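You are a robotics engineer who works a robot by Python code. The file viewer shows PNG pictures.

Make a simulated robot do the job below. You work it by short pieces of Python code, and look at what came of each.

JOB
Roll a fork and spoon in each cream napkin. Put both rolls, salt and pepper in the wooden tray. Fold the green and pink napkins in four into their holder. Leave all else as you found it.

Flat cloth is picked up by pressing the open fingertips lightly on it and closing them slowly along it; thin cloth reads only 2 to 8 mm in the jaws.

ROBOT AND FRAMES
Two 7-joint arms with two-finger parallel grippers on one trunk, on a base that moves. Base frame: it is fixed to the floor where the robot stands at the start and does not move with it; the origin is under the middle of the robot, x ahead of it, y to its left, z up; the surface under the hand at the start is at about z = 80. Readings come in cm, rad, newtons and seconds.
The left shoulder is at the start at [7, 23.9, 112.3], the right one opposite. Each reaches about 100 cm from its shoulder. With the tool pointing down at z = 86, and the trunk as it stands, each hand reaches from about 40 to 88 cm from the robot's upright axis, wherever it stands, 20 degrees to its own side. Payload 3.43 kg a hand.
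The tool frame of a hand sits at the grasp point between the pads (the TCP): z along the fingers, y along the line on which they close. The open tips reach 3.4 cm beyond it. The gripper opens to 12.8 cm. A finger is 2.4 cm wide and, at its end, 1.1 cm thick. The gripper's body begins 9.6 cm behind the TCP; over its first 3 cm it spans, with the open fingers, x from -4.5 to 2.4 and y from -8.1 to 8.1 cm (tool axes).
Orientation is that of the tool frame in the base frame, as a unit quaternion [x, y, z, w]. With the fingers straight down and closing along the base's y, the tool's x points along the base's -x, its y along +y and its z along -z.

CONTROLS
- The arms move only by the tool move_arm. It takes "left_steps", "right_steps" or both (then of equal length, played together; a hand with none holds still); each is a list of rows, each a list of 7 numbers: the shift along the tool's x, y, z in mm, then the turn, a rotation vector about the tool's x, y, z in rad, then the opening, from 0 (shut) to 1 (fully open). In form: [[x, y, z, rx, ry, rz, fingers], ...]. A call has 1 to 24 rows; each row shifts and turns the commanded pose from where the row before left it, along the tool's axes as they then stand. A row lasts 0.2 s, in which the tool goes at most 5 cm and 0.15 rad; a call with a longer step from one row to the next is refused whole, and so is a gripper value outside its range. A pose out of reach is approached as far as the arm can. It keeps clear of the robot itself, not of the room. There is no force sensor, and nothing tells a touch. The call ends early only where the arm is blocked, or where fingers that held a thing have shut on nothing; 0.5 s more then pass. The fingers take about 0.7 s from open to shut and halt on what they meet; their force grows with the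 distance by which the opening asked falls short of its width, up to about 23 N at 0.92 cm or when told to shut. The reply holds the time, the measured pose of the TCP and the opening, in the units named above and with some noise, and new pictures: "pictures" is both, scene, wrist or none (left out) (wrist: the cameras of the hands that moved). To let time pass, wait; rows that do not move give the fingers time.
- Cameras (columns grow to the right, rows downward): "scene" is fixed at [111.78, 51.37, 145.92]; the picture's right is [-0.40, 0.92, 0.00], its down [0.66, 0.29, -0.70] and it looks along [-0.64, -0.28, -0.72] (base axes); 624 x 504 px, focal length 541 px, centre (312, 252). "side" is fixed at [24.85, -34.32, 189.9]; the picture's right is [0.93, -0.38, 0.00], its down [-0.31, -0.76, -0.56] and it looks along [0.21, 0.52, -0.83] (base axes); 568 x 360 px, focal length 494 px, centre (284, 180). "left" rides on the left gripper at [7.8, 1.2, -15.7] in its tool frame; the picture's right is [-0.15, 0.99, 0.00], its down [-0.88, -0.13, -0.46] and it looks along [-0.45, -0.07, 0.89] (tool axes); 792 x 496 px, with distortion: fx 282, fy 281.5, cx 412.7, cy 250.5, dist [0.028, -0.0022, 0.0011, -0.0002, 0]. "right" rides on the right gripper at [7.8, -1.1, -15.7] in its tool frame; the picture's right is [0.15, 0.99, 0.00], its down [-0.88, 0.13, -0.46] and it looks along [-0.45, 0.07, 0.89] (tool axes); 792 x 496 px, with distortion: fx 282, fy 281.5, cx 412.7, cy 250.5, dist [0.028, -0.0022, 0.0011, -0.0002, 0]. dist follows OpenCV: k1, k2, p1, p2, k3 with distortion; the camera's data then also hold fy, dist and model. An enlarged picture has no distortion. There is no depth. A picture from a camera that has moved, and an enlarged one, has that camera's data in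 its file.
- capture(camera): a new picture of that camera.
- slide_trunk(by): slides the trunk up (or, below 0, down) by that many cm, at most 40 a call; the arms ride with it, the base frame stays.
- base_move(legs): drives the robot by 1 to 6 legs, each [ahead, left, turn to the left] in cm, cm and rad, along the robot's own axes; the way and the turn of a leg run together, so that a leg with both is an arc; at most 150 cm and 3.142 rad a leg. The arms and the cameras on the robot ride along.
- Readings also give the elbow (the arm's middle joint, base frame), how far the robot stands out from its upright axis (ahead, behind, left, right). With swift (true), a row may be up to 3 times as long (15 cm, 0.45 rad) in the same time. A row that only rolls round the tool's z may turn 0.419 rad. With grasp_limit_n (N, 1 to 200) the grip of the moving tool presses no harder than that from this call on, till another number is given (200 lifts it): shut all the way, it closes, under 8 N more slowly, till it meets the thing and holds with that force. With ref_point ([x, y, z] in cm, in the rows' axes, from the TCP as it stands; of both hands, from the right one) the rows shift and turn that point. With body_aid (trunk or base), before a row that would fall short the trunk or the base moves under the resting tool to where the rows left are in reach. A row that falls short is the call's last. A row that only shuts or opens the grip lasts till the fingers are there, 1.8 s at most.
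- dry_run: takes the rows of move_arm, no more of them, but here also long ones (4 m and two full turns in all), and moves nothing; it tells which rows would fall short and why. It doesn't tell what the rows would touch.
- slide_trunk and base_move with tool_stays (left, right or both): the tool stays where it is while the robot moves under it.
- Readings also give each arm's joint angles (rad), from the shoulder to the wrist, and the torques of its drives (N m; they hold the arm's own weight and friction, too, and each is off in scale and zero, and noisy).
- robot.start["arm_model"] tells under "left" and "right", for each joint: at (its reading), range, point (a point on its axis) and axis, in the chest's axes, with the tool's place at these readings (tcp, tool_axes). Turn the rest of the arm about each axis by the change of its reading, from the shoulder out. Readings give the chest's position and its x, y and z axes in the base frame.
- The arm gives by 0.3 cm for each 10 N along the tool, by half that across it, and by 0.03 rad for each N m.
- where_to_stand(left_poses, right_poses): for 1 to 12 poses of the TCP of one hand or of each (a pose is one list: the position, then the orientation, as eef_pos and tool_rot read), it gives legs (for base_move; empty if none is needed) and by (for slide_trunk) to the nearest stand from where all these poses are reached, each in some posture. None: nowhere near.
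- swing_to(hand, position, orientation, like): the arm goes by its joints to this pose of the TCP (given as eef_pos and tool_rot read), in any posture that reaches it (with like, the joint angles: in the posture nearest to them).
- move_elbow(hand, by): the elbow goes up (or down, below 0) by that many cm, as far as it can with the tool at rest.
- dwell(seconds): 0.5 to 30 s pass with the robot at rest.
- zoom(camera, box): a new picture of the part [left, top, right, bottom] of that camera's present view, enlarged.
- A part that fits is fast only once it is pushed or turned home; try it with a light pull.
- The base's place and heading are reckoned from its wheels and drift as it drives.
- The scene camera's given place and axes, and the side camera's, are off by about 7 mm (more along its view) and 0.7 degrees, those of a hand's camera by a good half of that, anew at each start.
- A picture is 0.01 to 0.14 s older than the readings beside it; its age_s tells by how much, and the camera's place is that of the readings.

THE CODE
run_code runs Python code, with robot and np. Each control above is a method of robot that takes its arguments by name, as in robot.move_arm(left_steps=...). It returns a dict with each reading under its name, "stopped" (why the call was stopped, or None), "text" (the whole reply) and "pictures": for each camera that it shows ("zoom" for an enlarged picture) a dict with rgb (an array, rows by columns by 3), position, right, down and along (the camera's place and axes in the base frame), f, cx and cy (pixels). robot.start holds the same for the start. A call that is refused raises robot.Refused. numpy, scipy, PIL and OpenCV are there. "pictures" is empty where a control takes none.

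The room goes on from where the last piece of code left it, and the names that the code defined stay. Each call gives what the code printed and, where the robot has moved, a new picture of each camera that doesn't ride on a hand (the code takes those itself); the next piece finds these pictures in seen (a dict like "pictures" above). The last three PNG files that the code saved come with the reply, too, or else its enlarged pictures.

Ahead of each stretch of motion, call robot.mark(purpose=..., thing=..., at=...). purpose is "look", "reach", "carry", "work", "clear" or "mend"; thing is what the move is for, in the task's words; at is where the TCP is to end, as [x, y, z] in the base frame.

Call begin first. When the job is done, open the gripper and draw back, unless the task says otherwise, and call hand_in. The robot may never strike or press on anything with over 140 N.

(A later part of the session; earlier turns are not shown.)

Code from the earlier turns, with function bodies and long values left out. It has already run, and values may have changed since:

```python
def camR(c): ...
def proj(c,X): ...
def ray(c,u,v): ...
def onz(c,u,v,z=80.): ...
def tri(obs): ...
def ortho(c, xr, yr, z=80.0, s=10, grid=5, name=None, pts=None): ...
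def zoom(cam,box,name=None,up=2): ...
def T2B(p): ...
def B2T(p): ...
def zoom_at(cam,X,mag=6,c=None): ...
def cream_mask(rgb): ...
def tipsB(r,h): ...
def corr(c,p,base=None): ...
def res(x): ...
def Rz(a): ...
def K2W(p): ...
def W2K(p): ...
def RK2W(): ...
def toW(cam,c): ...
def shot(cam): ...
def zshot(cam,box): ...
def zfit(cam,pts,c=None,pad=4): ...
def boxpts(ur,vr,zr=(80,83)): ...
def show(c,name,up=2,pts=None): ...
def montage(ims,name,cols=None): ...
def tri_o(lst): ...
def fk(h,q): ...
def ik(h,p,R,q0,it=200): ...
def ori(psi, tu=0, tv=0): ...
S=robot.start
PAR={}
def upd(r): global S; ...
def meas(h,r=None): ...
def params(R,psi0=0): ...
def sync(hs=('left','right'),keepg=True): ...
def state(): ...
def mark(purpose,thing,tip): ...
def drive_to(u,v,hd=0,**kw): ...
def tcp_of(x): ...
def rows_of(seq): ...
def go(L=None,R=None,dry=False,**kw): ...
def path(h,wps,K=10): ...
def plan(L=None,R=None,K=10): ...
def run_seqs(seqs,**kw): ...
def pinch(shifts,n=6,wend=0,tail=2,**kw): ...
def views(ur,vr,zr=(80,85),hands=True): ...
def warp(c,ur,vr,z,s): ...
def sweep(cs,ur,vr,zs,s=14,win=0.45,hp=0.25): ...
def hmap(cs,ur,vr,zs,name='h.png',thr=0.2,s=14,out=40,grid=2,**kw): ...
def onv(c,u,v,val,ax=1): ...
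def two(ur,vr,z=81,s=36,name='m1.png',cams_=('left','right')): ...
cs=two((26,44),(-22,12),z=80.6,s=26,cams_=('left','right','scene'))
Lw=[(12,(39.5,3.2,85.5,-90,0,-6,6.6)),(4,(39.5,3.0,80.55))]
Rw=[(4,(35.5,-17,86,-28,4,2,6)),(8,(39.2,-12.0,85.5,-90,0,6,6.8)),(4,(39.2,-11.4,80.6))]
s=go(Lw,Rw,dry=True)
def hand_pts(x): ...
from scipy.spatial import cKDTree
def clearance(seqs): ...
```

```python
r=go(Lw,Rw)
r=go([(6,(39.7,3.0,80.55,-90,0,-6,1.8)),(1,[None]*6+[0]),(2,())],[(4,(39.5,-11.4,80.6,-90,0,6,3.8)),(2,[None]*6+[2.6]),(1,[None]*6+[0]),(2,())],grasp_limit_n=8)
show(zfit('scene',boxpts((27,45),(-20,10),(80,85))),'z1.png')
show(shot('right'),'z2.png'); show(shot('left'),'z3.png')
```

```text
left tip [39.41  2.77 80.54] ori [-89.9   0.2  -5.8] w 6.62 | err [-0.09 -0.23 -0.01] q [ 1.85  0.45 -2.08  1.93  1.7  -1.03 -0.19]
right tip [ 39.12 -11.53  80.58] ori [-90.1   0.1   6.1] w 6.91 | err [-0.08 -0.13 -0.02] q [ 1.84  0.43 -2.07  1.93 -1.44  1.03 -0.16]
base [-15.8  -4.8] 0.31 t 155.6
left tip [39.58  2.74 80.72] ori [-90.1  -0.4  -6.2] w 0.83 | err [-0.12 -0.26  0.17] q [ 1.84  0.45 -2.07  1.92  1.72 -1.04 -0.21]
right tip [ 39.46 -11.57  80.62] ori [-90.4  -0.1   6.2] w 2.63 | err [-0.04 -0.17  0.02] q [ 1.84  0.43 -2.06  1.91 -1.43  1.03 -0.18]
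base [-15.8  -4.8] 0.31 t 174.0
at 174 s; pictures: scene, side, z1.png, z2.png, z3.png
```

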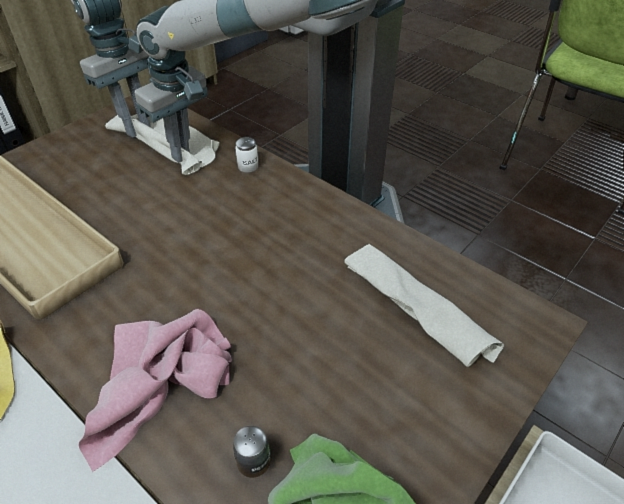

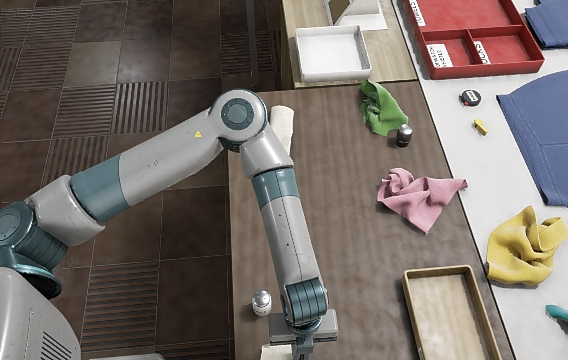

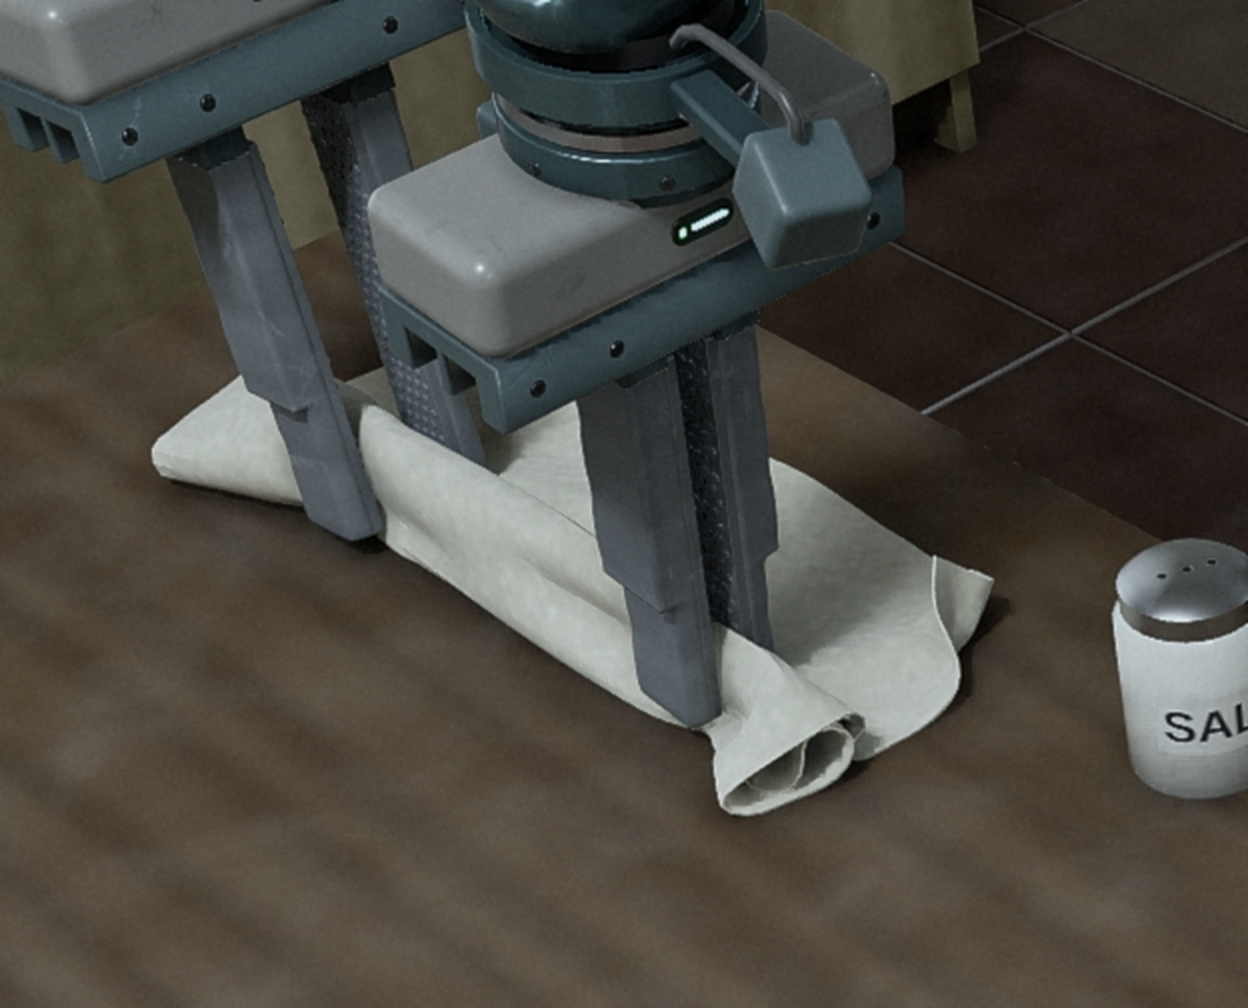

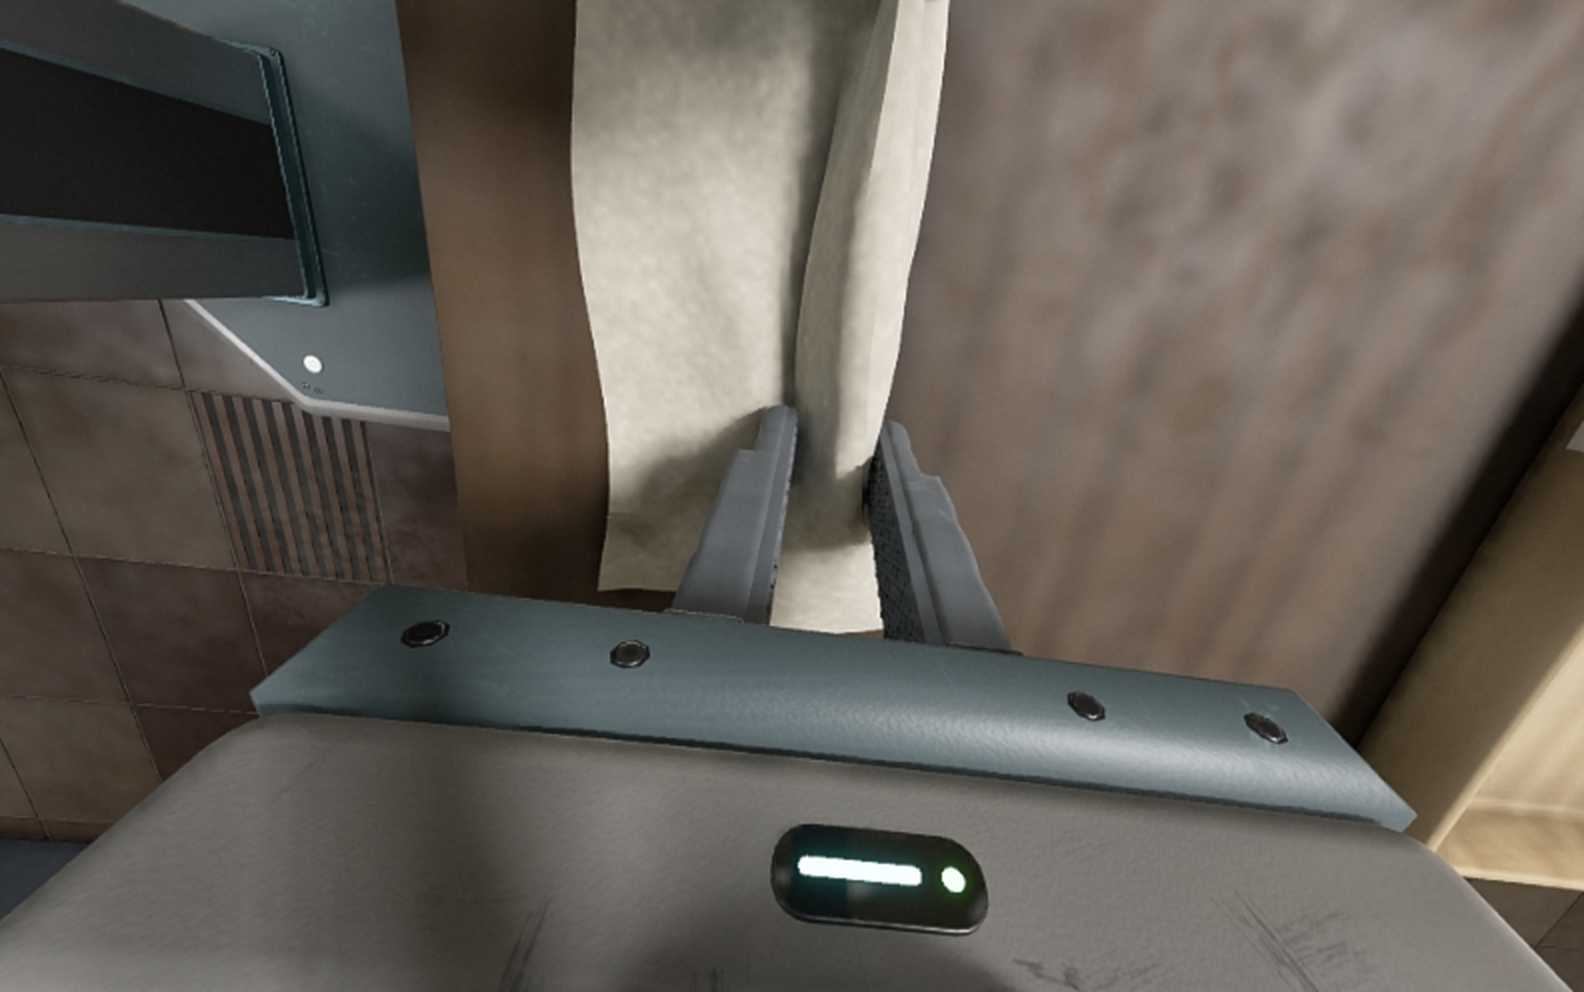

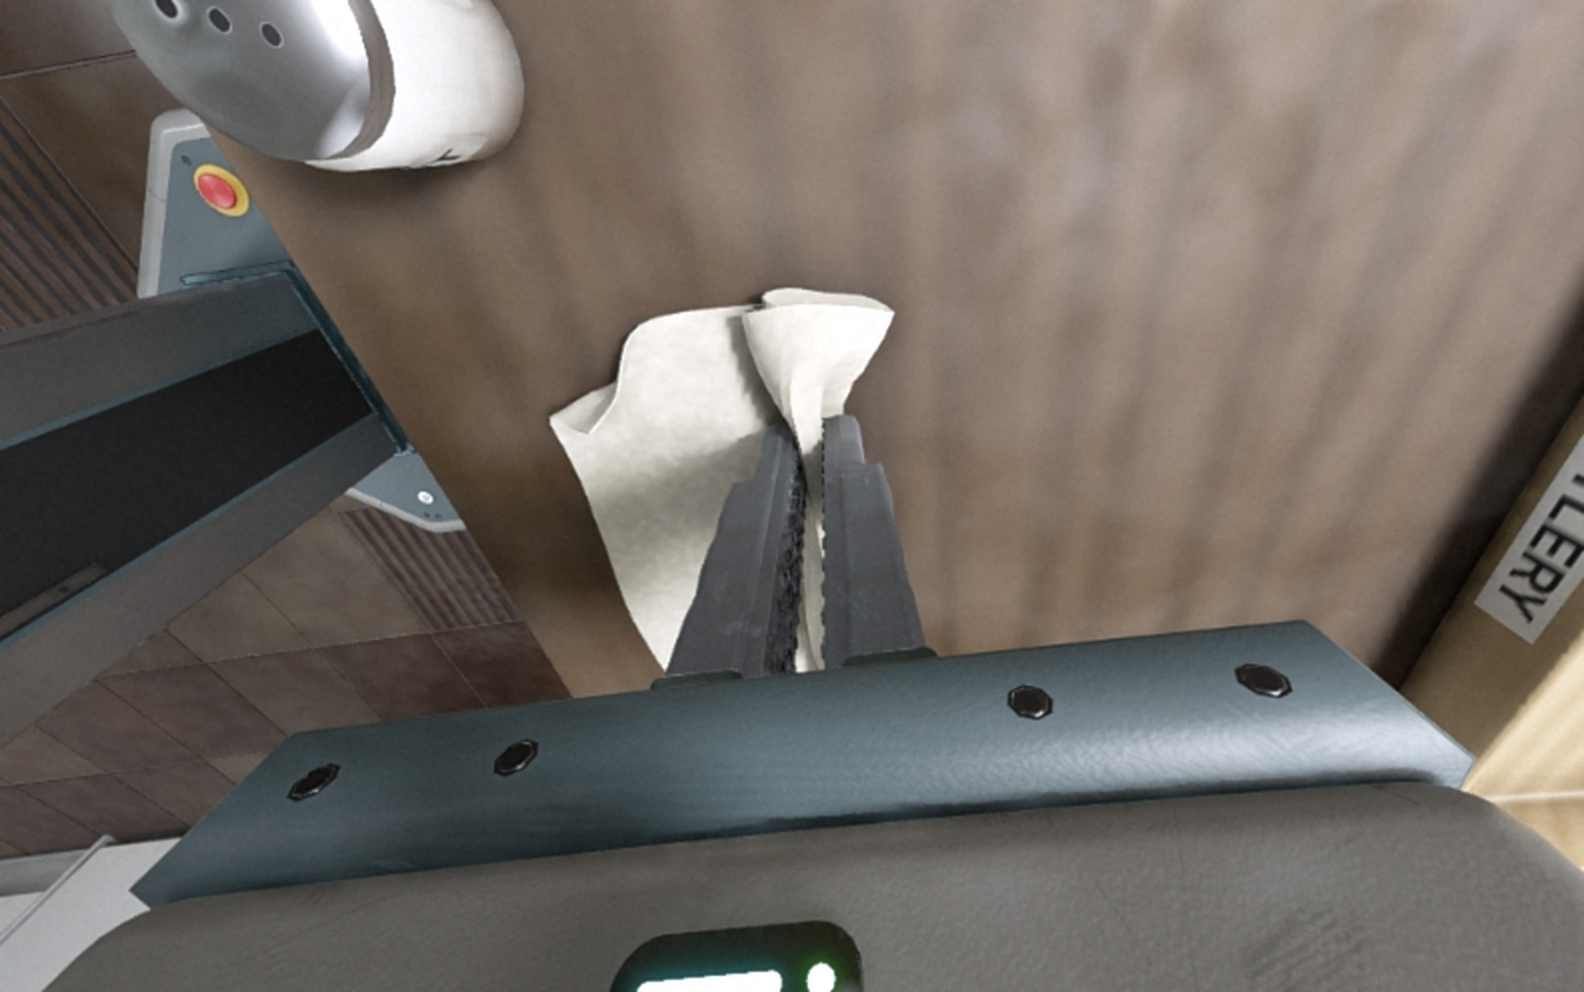

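```python
mark('work','cream napkin',(40,-4,82))
r=go([(4,(40.7,3,84.5,-90,0,-6,0)),(6,(47.5,3,89.3,-90,0,-6,0))],[(4,(40.5,-11.4,84.5,-90,0,6,0)),(6,(47.3,-11.4,89.3,-90,0,6,0))],grasp_limit_n=12)
show(zfit('scene',boxpts((38,52),(-20,10),(80,93))),'z1.png')
show(shot('right'),'z2.png'); show(zfit('side',boxpts((38,52),(-2,10),(80,93))),'z3.png')
```

```text
left tip [47.4   2.73 89.29] ori [-89.9  -0.1  -5.8] w 0.32 | err [-0.1  -0.27 -0.01] q [ 1.9   0.42 -1.97  1.65  1.91 -1.21 -0.46]
right tip [ 47.26 -11.54  89.25] ori [-90.6   0.1   6.2] w 0.92 | err [-0.04 -0.14 -0.05] q [ 1.91  0.4  -1.97  1.65 -1.23  1.2  -0.43]
base [-15.8  -4.8] 0.31 t 176.7
at 177 s; pictures: scene, side, z1.png, z2.png, z3.png
```

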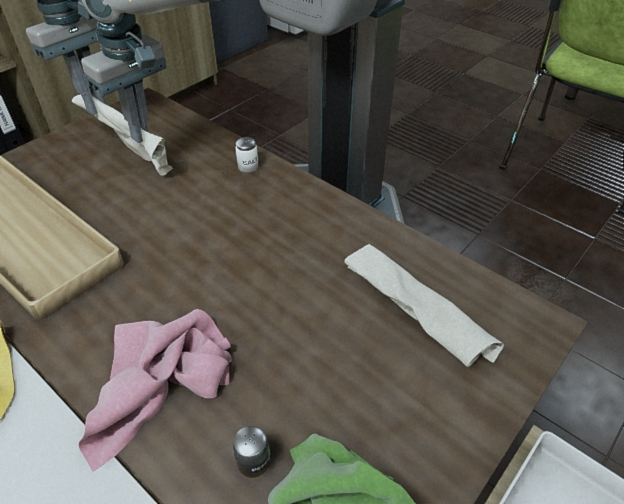

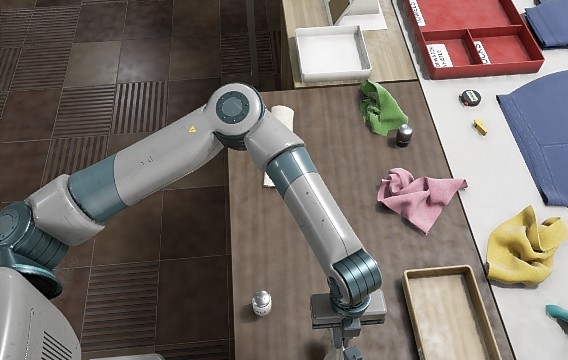

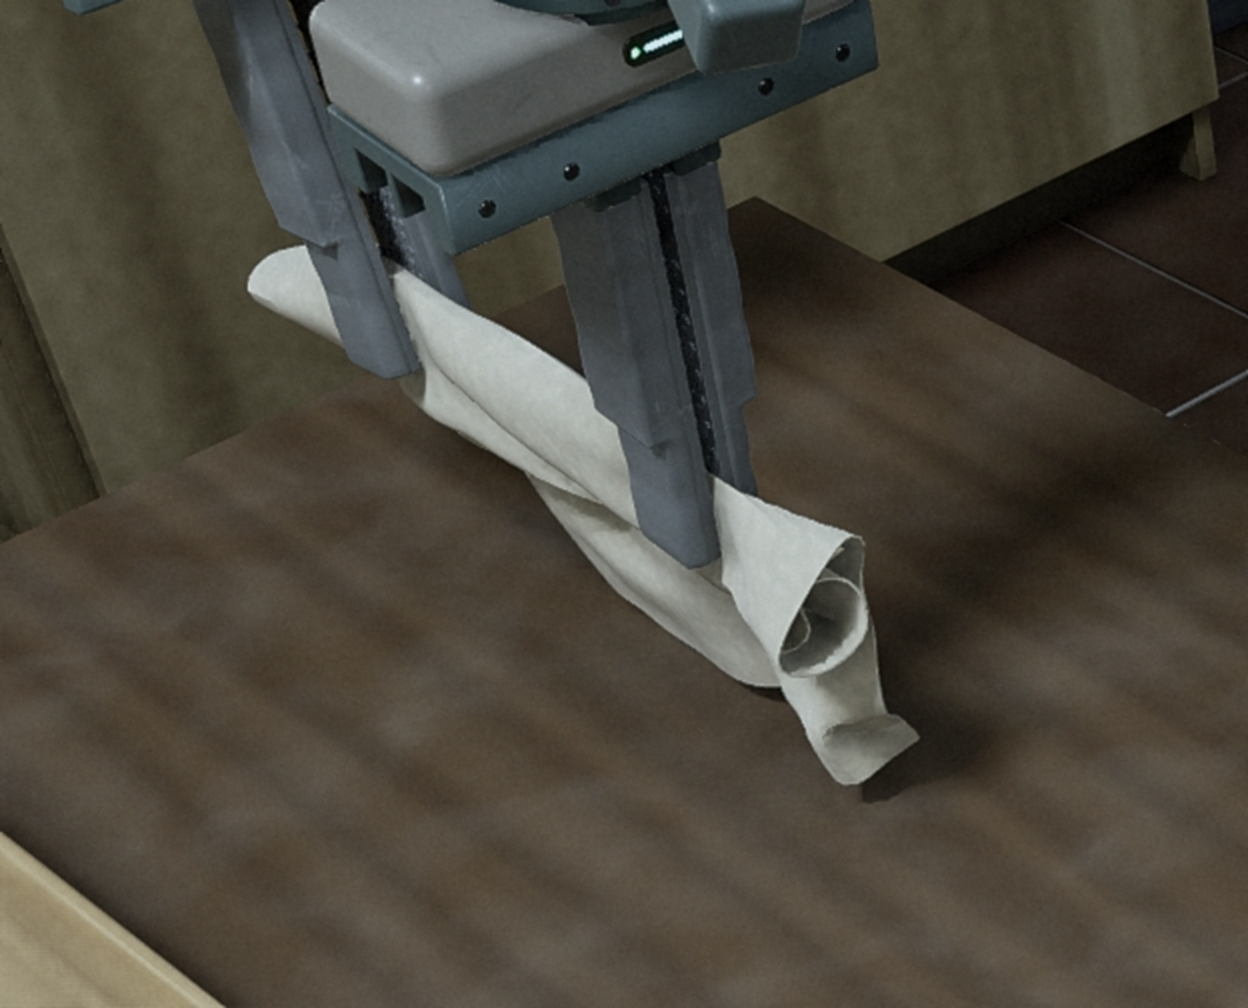

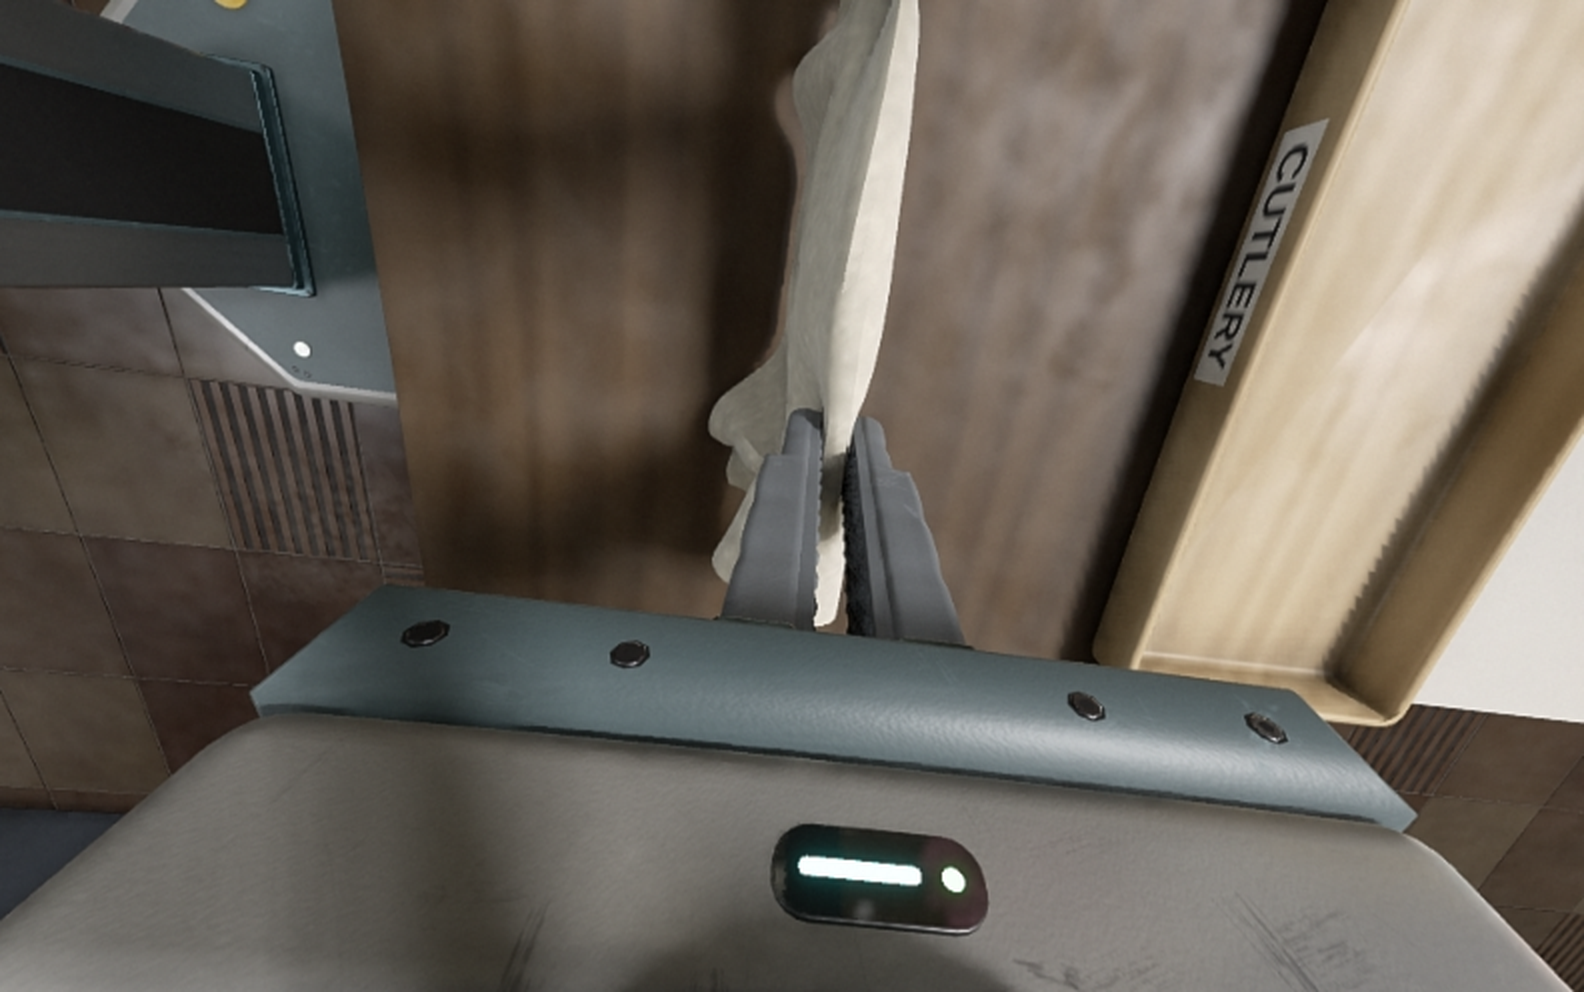

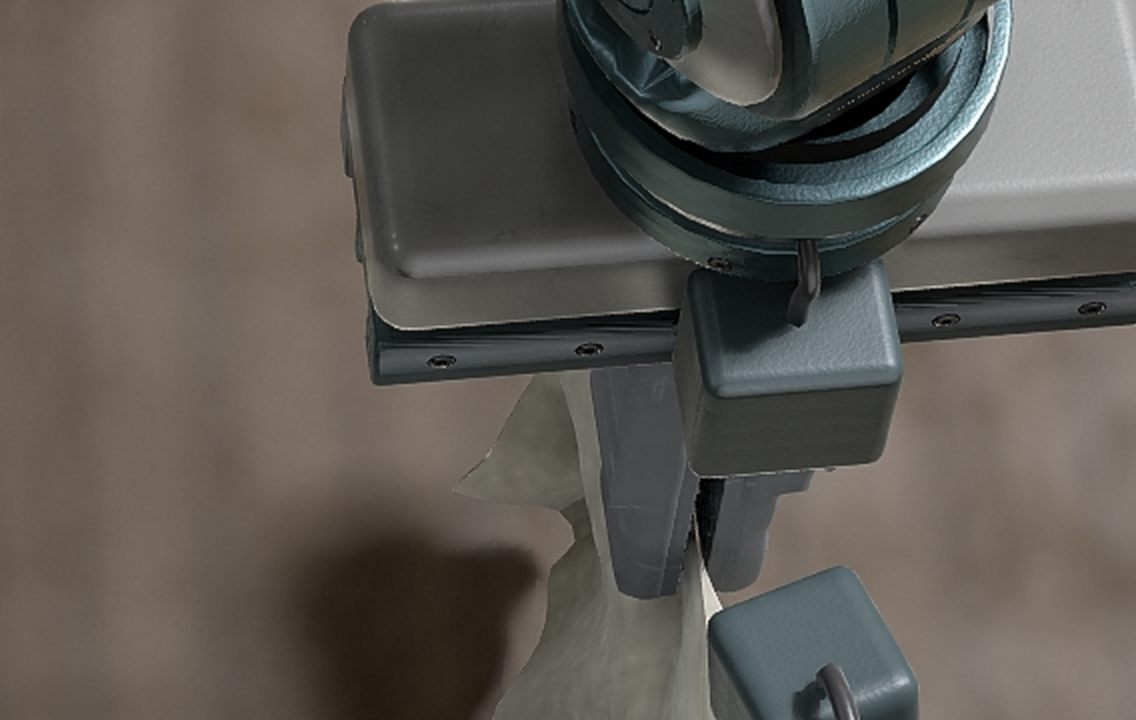

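```python
def both(wps,vl,vr,tv=6,psi=-90,w=0):
    return [(n,(u,vl,z,psi,tu,-tv,w)) for n,u,z,tu in wps],[(n,(u-0.1,vr,z,psi,tu,tv,w)) for n,u,z,tu in wps]
Lw,Rw=both([(4,44.5,87.2,0),(5,39.3,85.0,-3),(5,35.8,82.3,-10)],3,-11.4)
s=go(Lw,Rw,dry=True); r=go(Lw,Rw)
show(zfit('scene',boxpts((31,46),(-20,10),(80,87))),'z1.png')
show(shot('left'),'z2.png')
cs=two((30,46),(-22,12),z=80.4,s=26,cams_=('left','right','scene'))
```

```text
left rows 14 max step 11.7 0.03
right rows 14 max step 11.7 0.03
every row is in reach
left tip [35.74  2.72 82.3 ] ori [-89.8  -9.8  -6.1] w 0.32 | err [-0.06 -0.28 -0.  ] q [ 1.84  0.46 -2.03  1.9   1.91 -1.12 -0.3 ]
right tip [ 35.67 -11.52  82.3 ] ori [-90.4  -9.8   5.8] w 0.91 | err [-0.03 -0.12 -0.  ] q [ 1.83  0.44 -2.02  1.89 -1.24  1.13 -0.28]
base [-15.8  -4.8] 0.31 t 180.8
at 181 s; pictures: scene, side, z1.png, z2.png, m1.png
```

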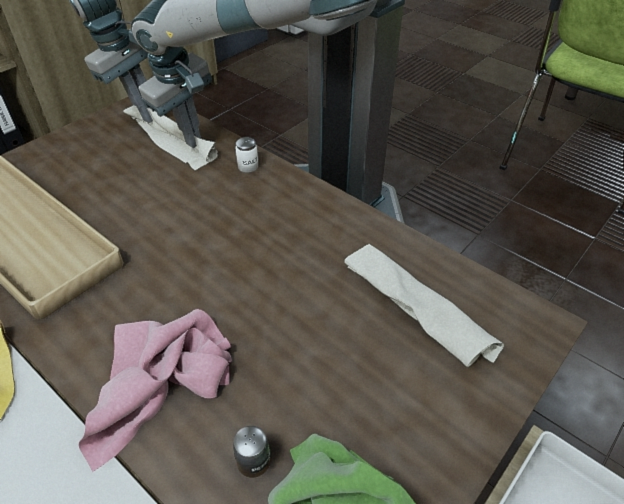

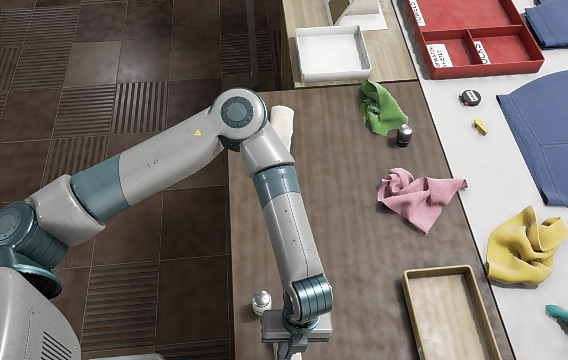

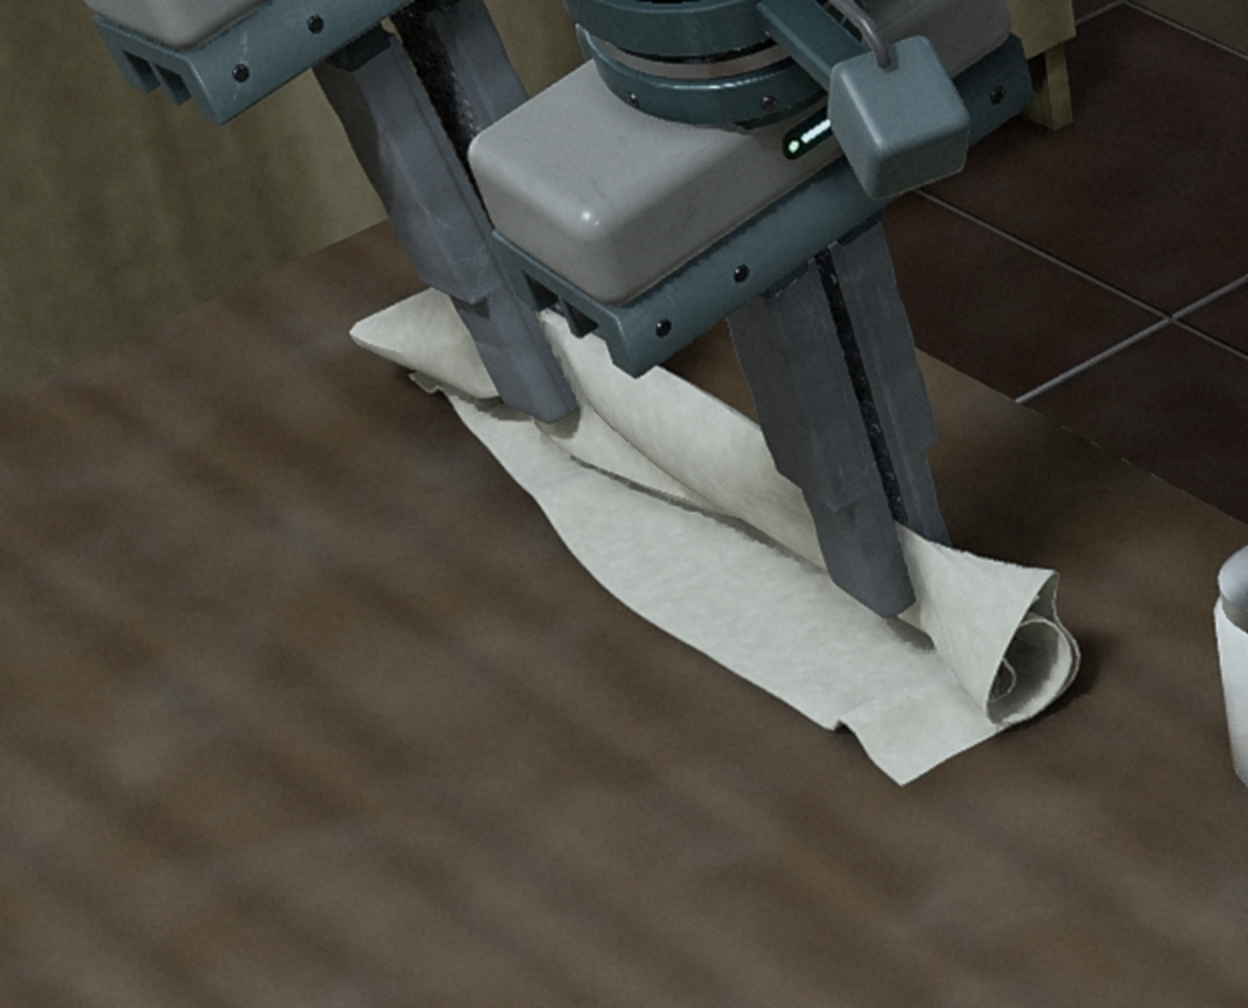

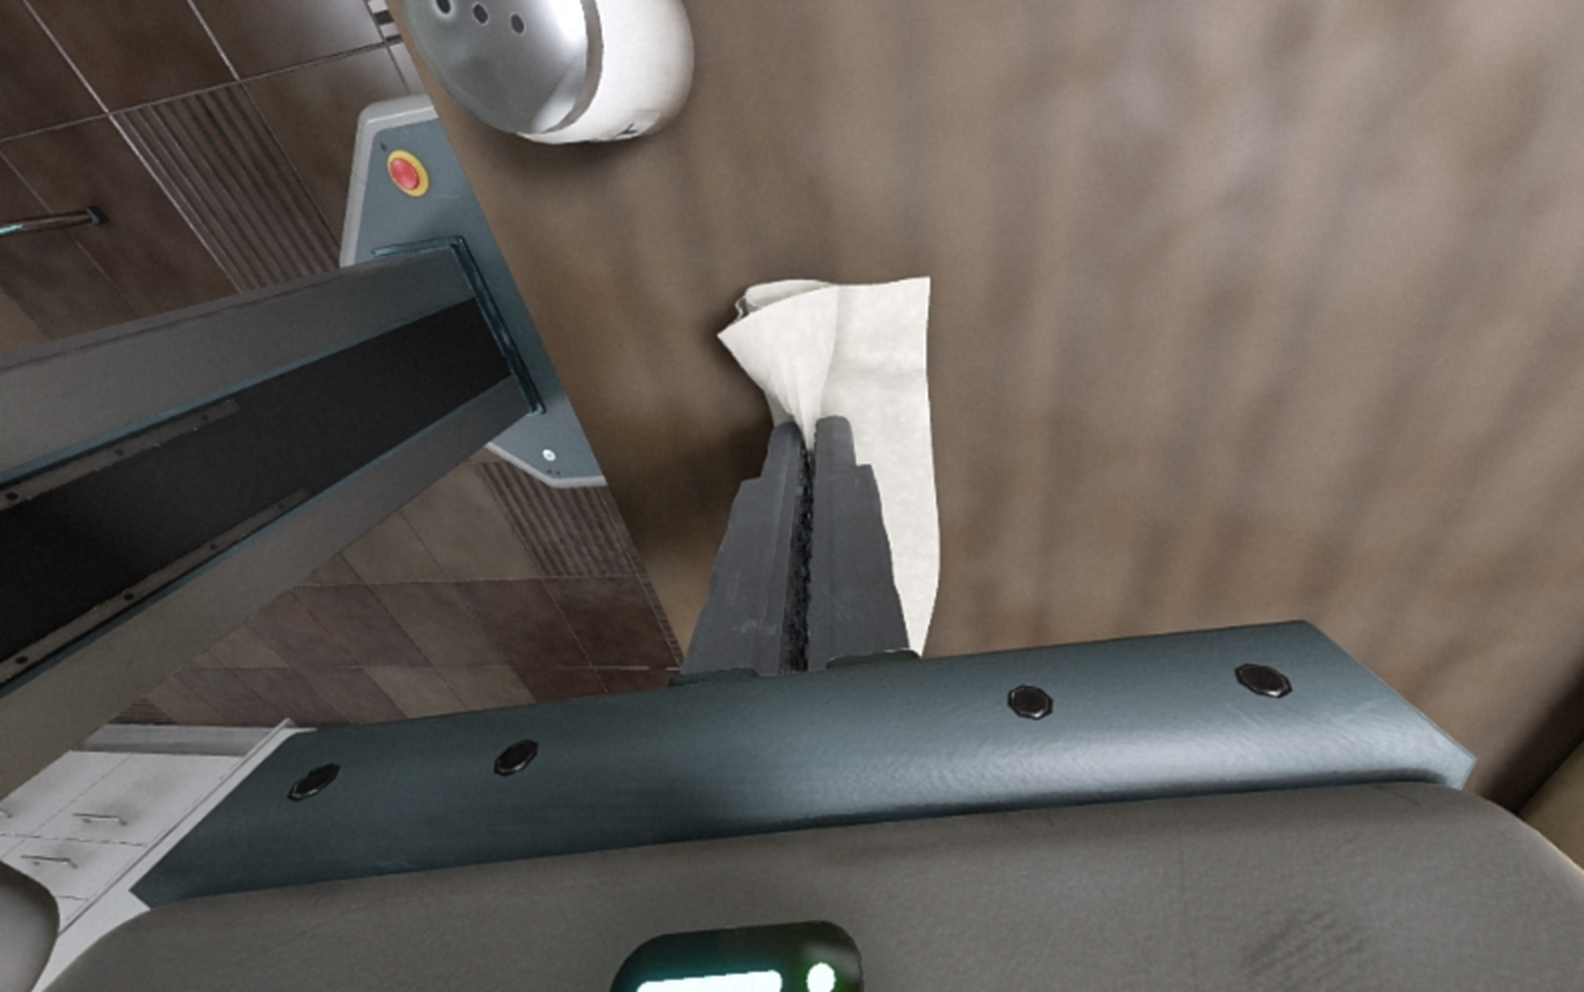

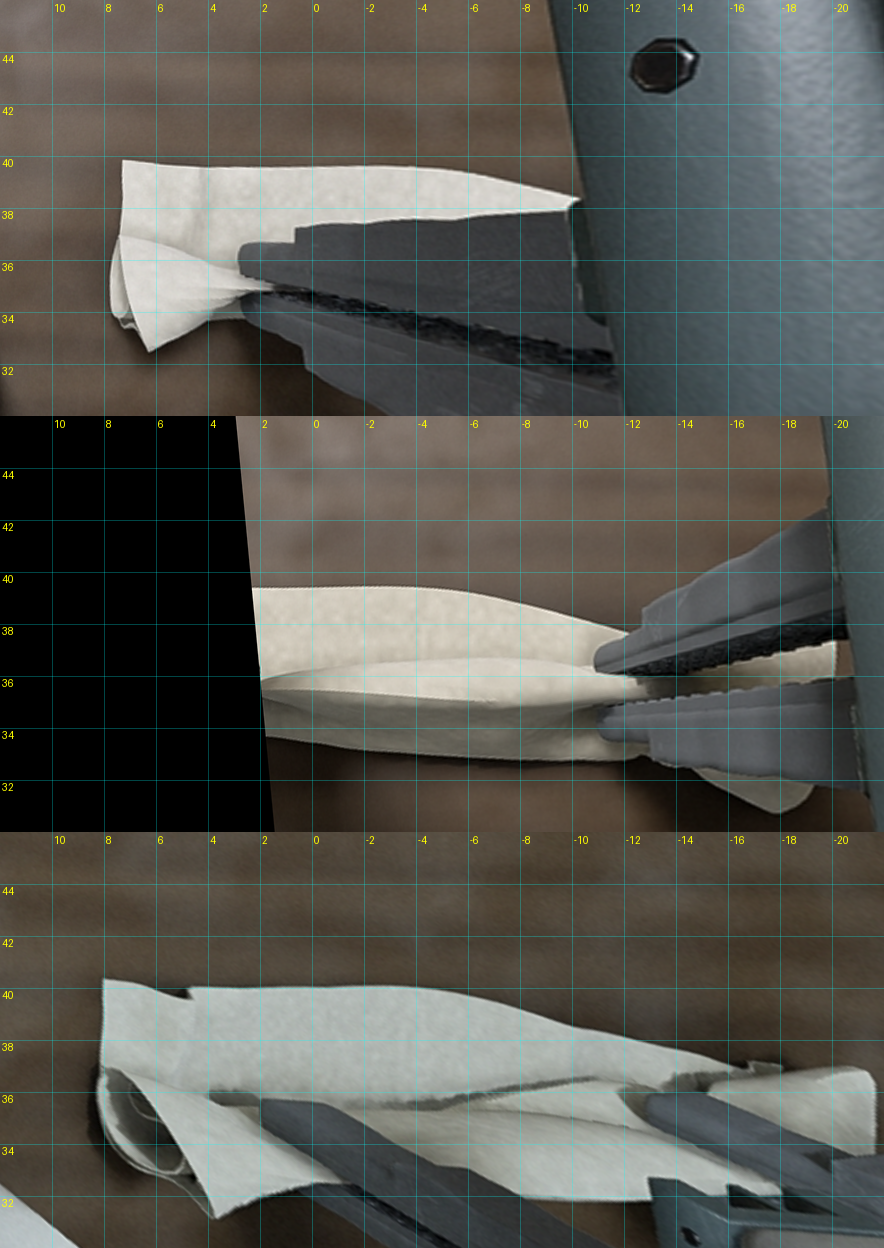

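```python
Lw=[(4,(37.6,3,82.5,-90,-26,-6,0)),(4,(39.0,3,81.9,-90,-42,-6,0))]
Rw=[(4,(36.9,-11.4,82.6,-90,-26,6,0)),(4,(37.9,-11.4,82.2,-90,-40,6,0))]
s=go(Lw,Rw,dry=True); print(clearance(s)); r=go(Lw,Rw,grasp_limit_n=15)
mark('clear','roll',(42,-4,88))
Lw=[(3,(38.3,3,82.6,-90,-41,-6,2.8)),(1,()),(4,(40.8,3.3,85.8,-90,-34,-6,3.2)),(4,(41,3.6,88,-90,-10,-6,5))]
Rw=[(3,(37.2,-11.4,82.9,-90,-39,6,3.4)),(1,()),(4,(39.8,-11.7,86.2,-90,-33,6,3.8)),(4,(40,-12,88,-90,-10,6,5))]
r=go(Lw,Rw)
cs=two((30,46),(-22,12),z=81,s=26,cams_=('left','right','scene')); show(cs[2],'z1.png')
show(zfit('scene',boxpts((33,43),(3,10))),'z2.png')
```

```text
left rows 8 max step 7.2 0.07
right rows 8 max step 5.7 0.073
every row is in reach
[2.8 2.7 2.6 2.4 2.3 2.1 1.9 1.8 1.6]
left tip [38.87  2.73 81.98] ori [-89.9 -41.8  -6.2] w 0.31 | err [-0.13 -0.27  0.08] q [ 1.61  0.27 -1.95  1.19  2.35 -1.67 -0.8 ]
right tip [ 37.83 -11.53  82.09] ori [-90.5 -40.1   6.3] w 1.04 | err [-0.07 -0.13 -0.11] q [ 1.62  0.29 -1.95  1.27 -0.8   1.61 -0.74]
base [-15.8  -4.8] 0.31 t 183.1
left tip [41.    3.32 88.  ] ori [-90.  -10.   -6.1] w 4.99 | err [-0.   -0.28  0.  ] q [ 1.9   0.44 -1.98  1.72  2.04 -1.25 -0.47]
right tip [ 39.92 -12.16  87.91] ori [-90.1 -10.1   6.3] w 5.04 | err [-0.08 -0.16 -0.09] q [ 1.89  0.44 -1.97  1.75 -1.11  1.24 -0.43]
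base [-15.8  -4.8] 0.31 t 187.0
at 187 s; pictures: scene, side, m1.png, z1.png, z2.png
```

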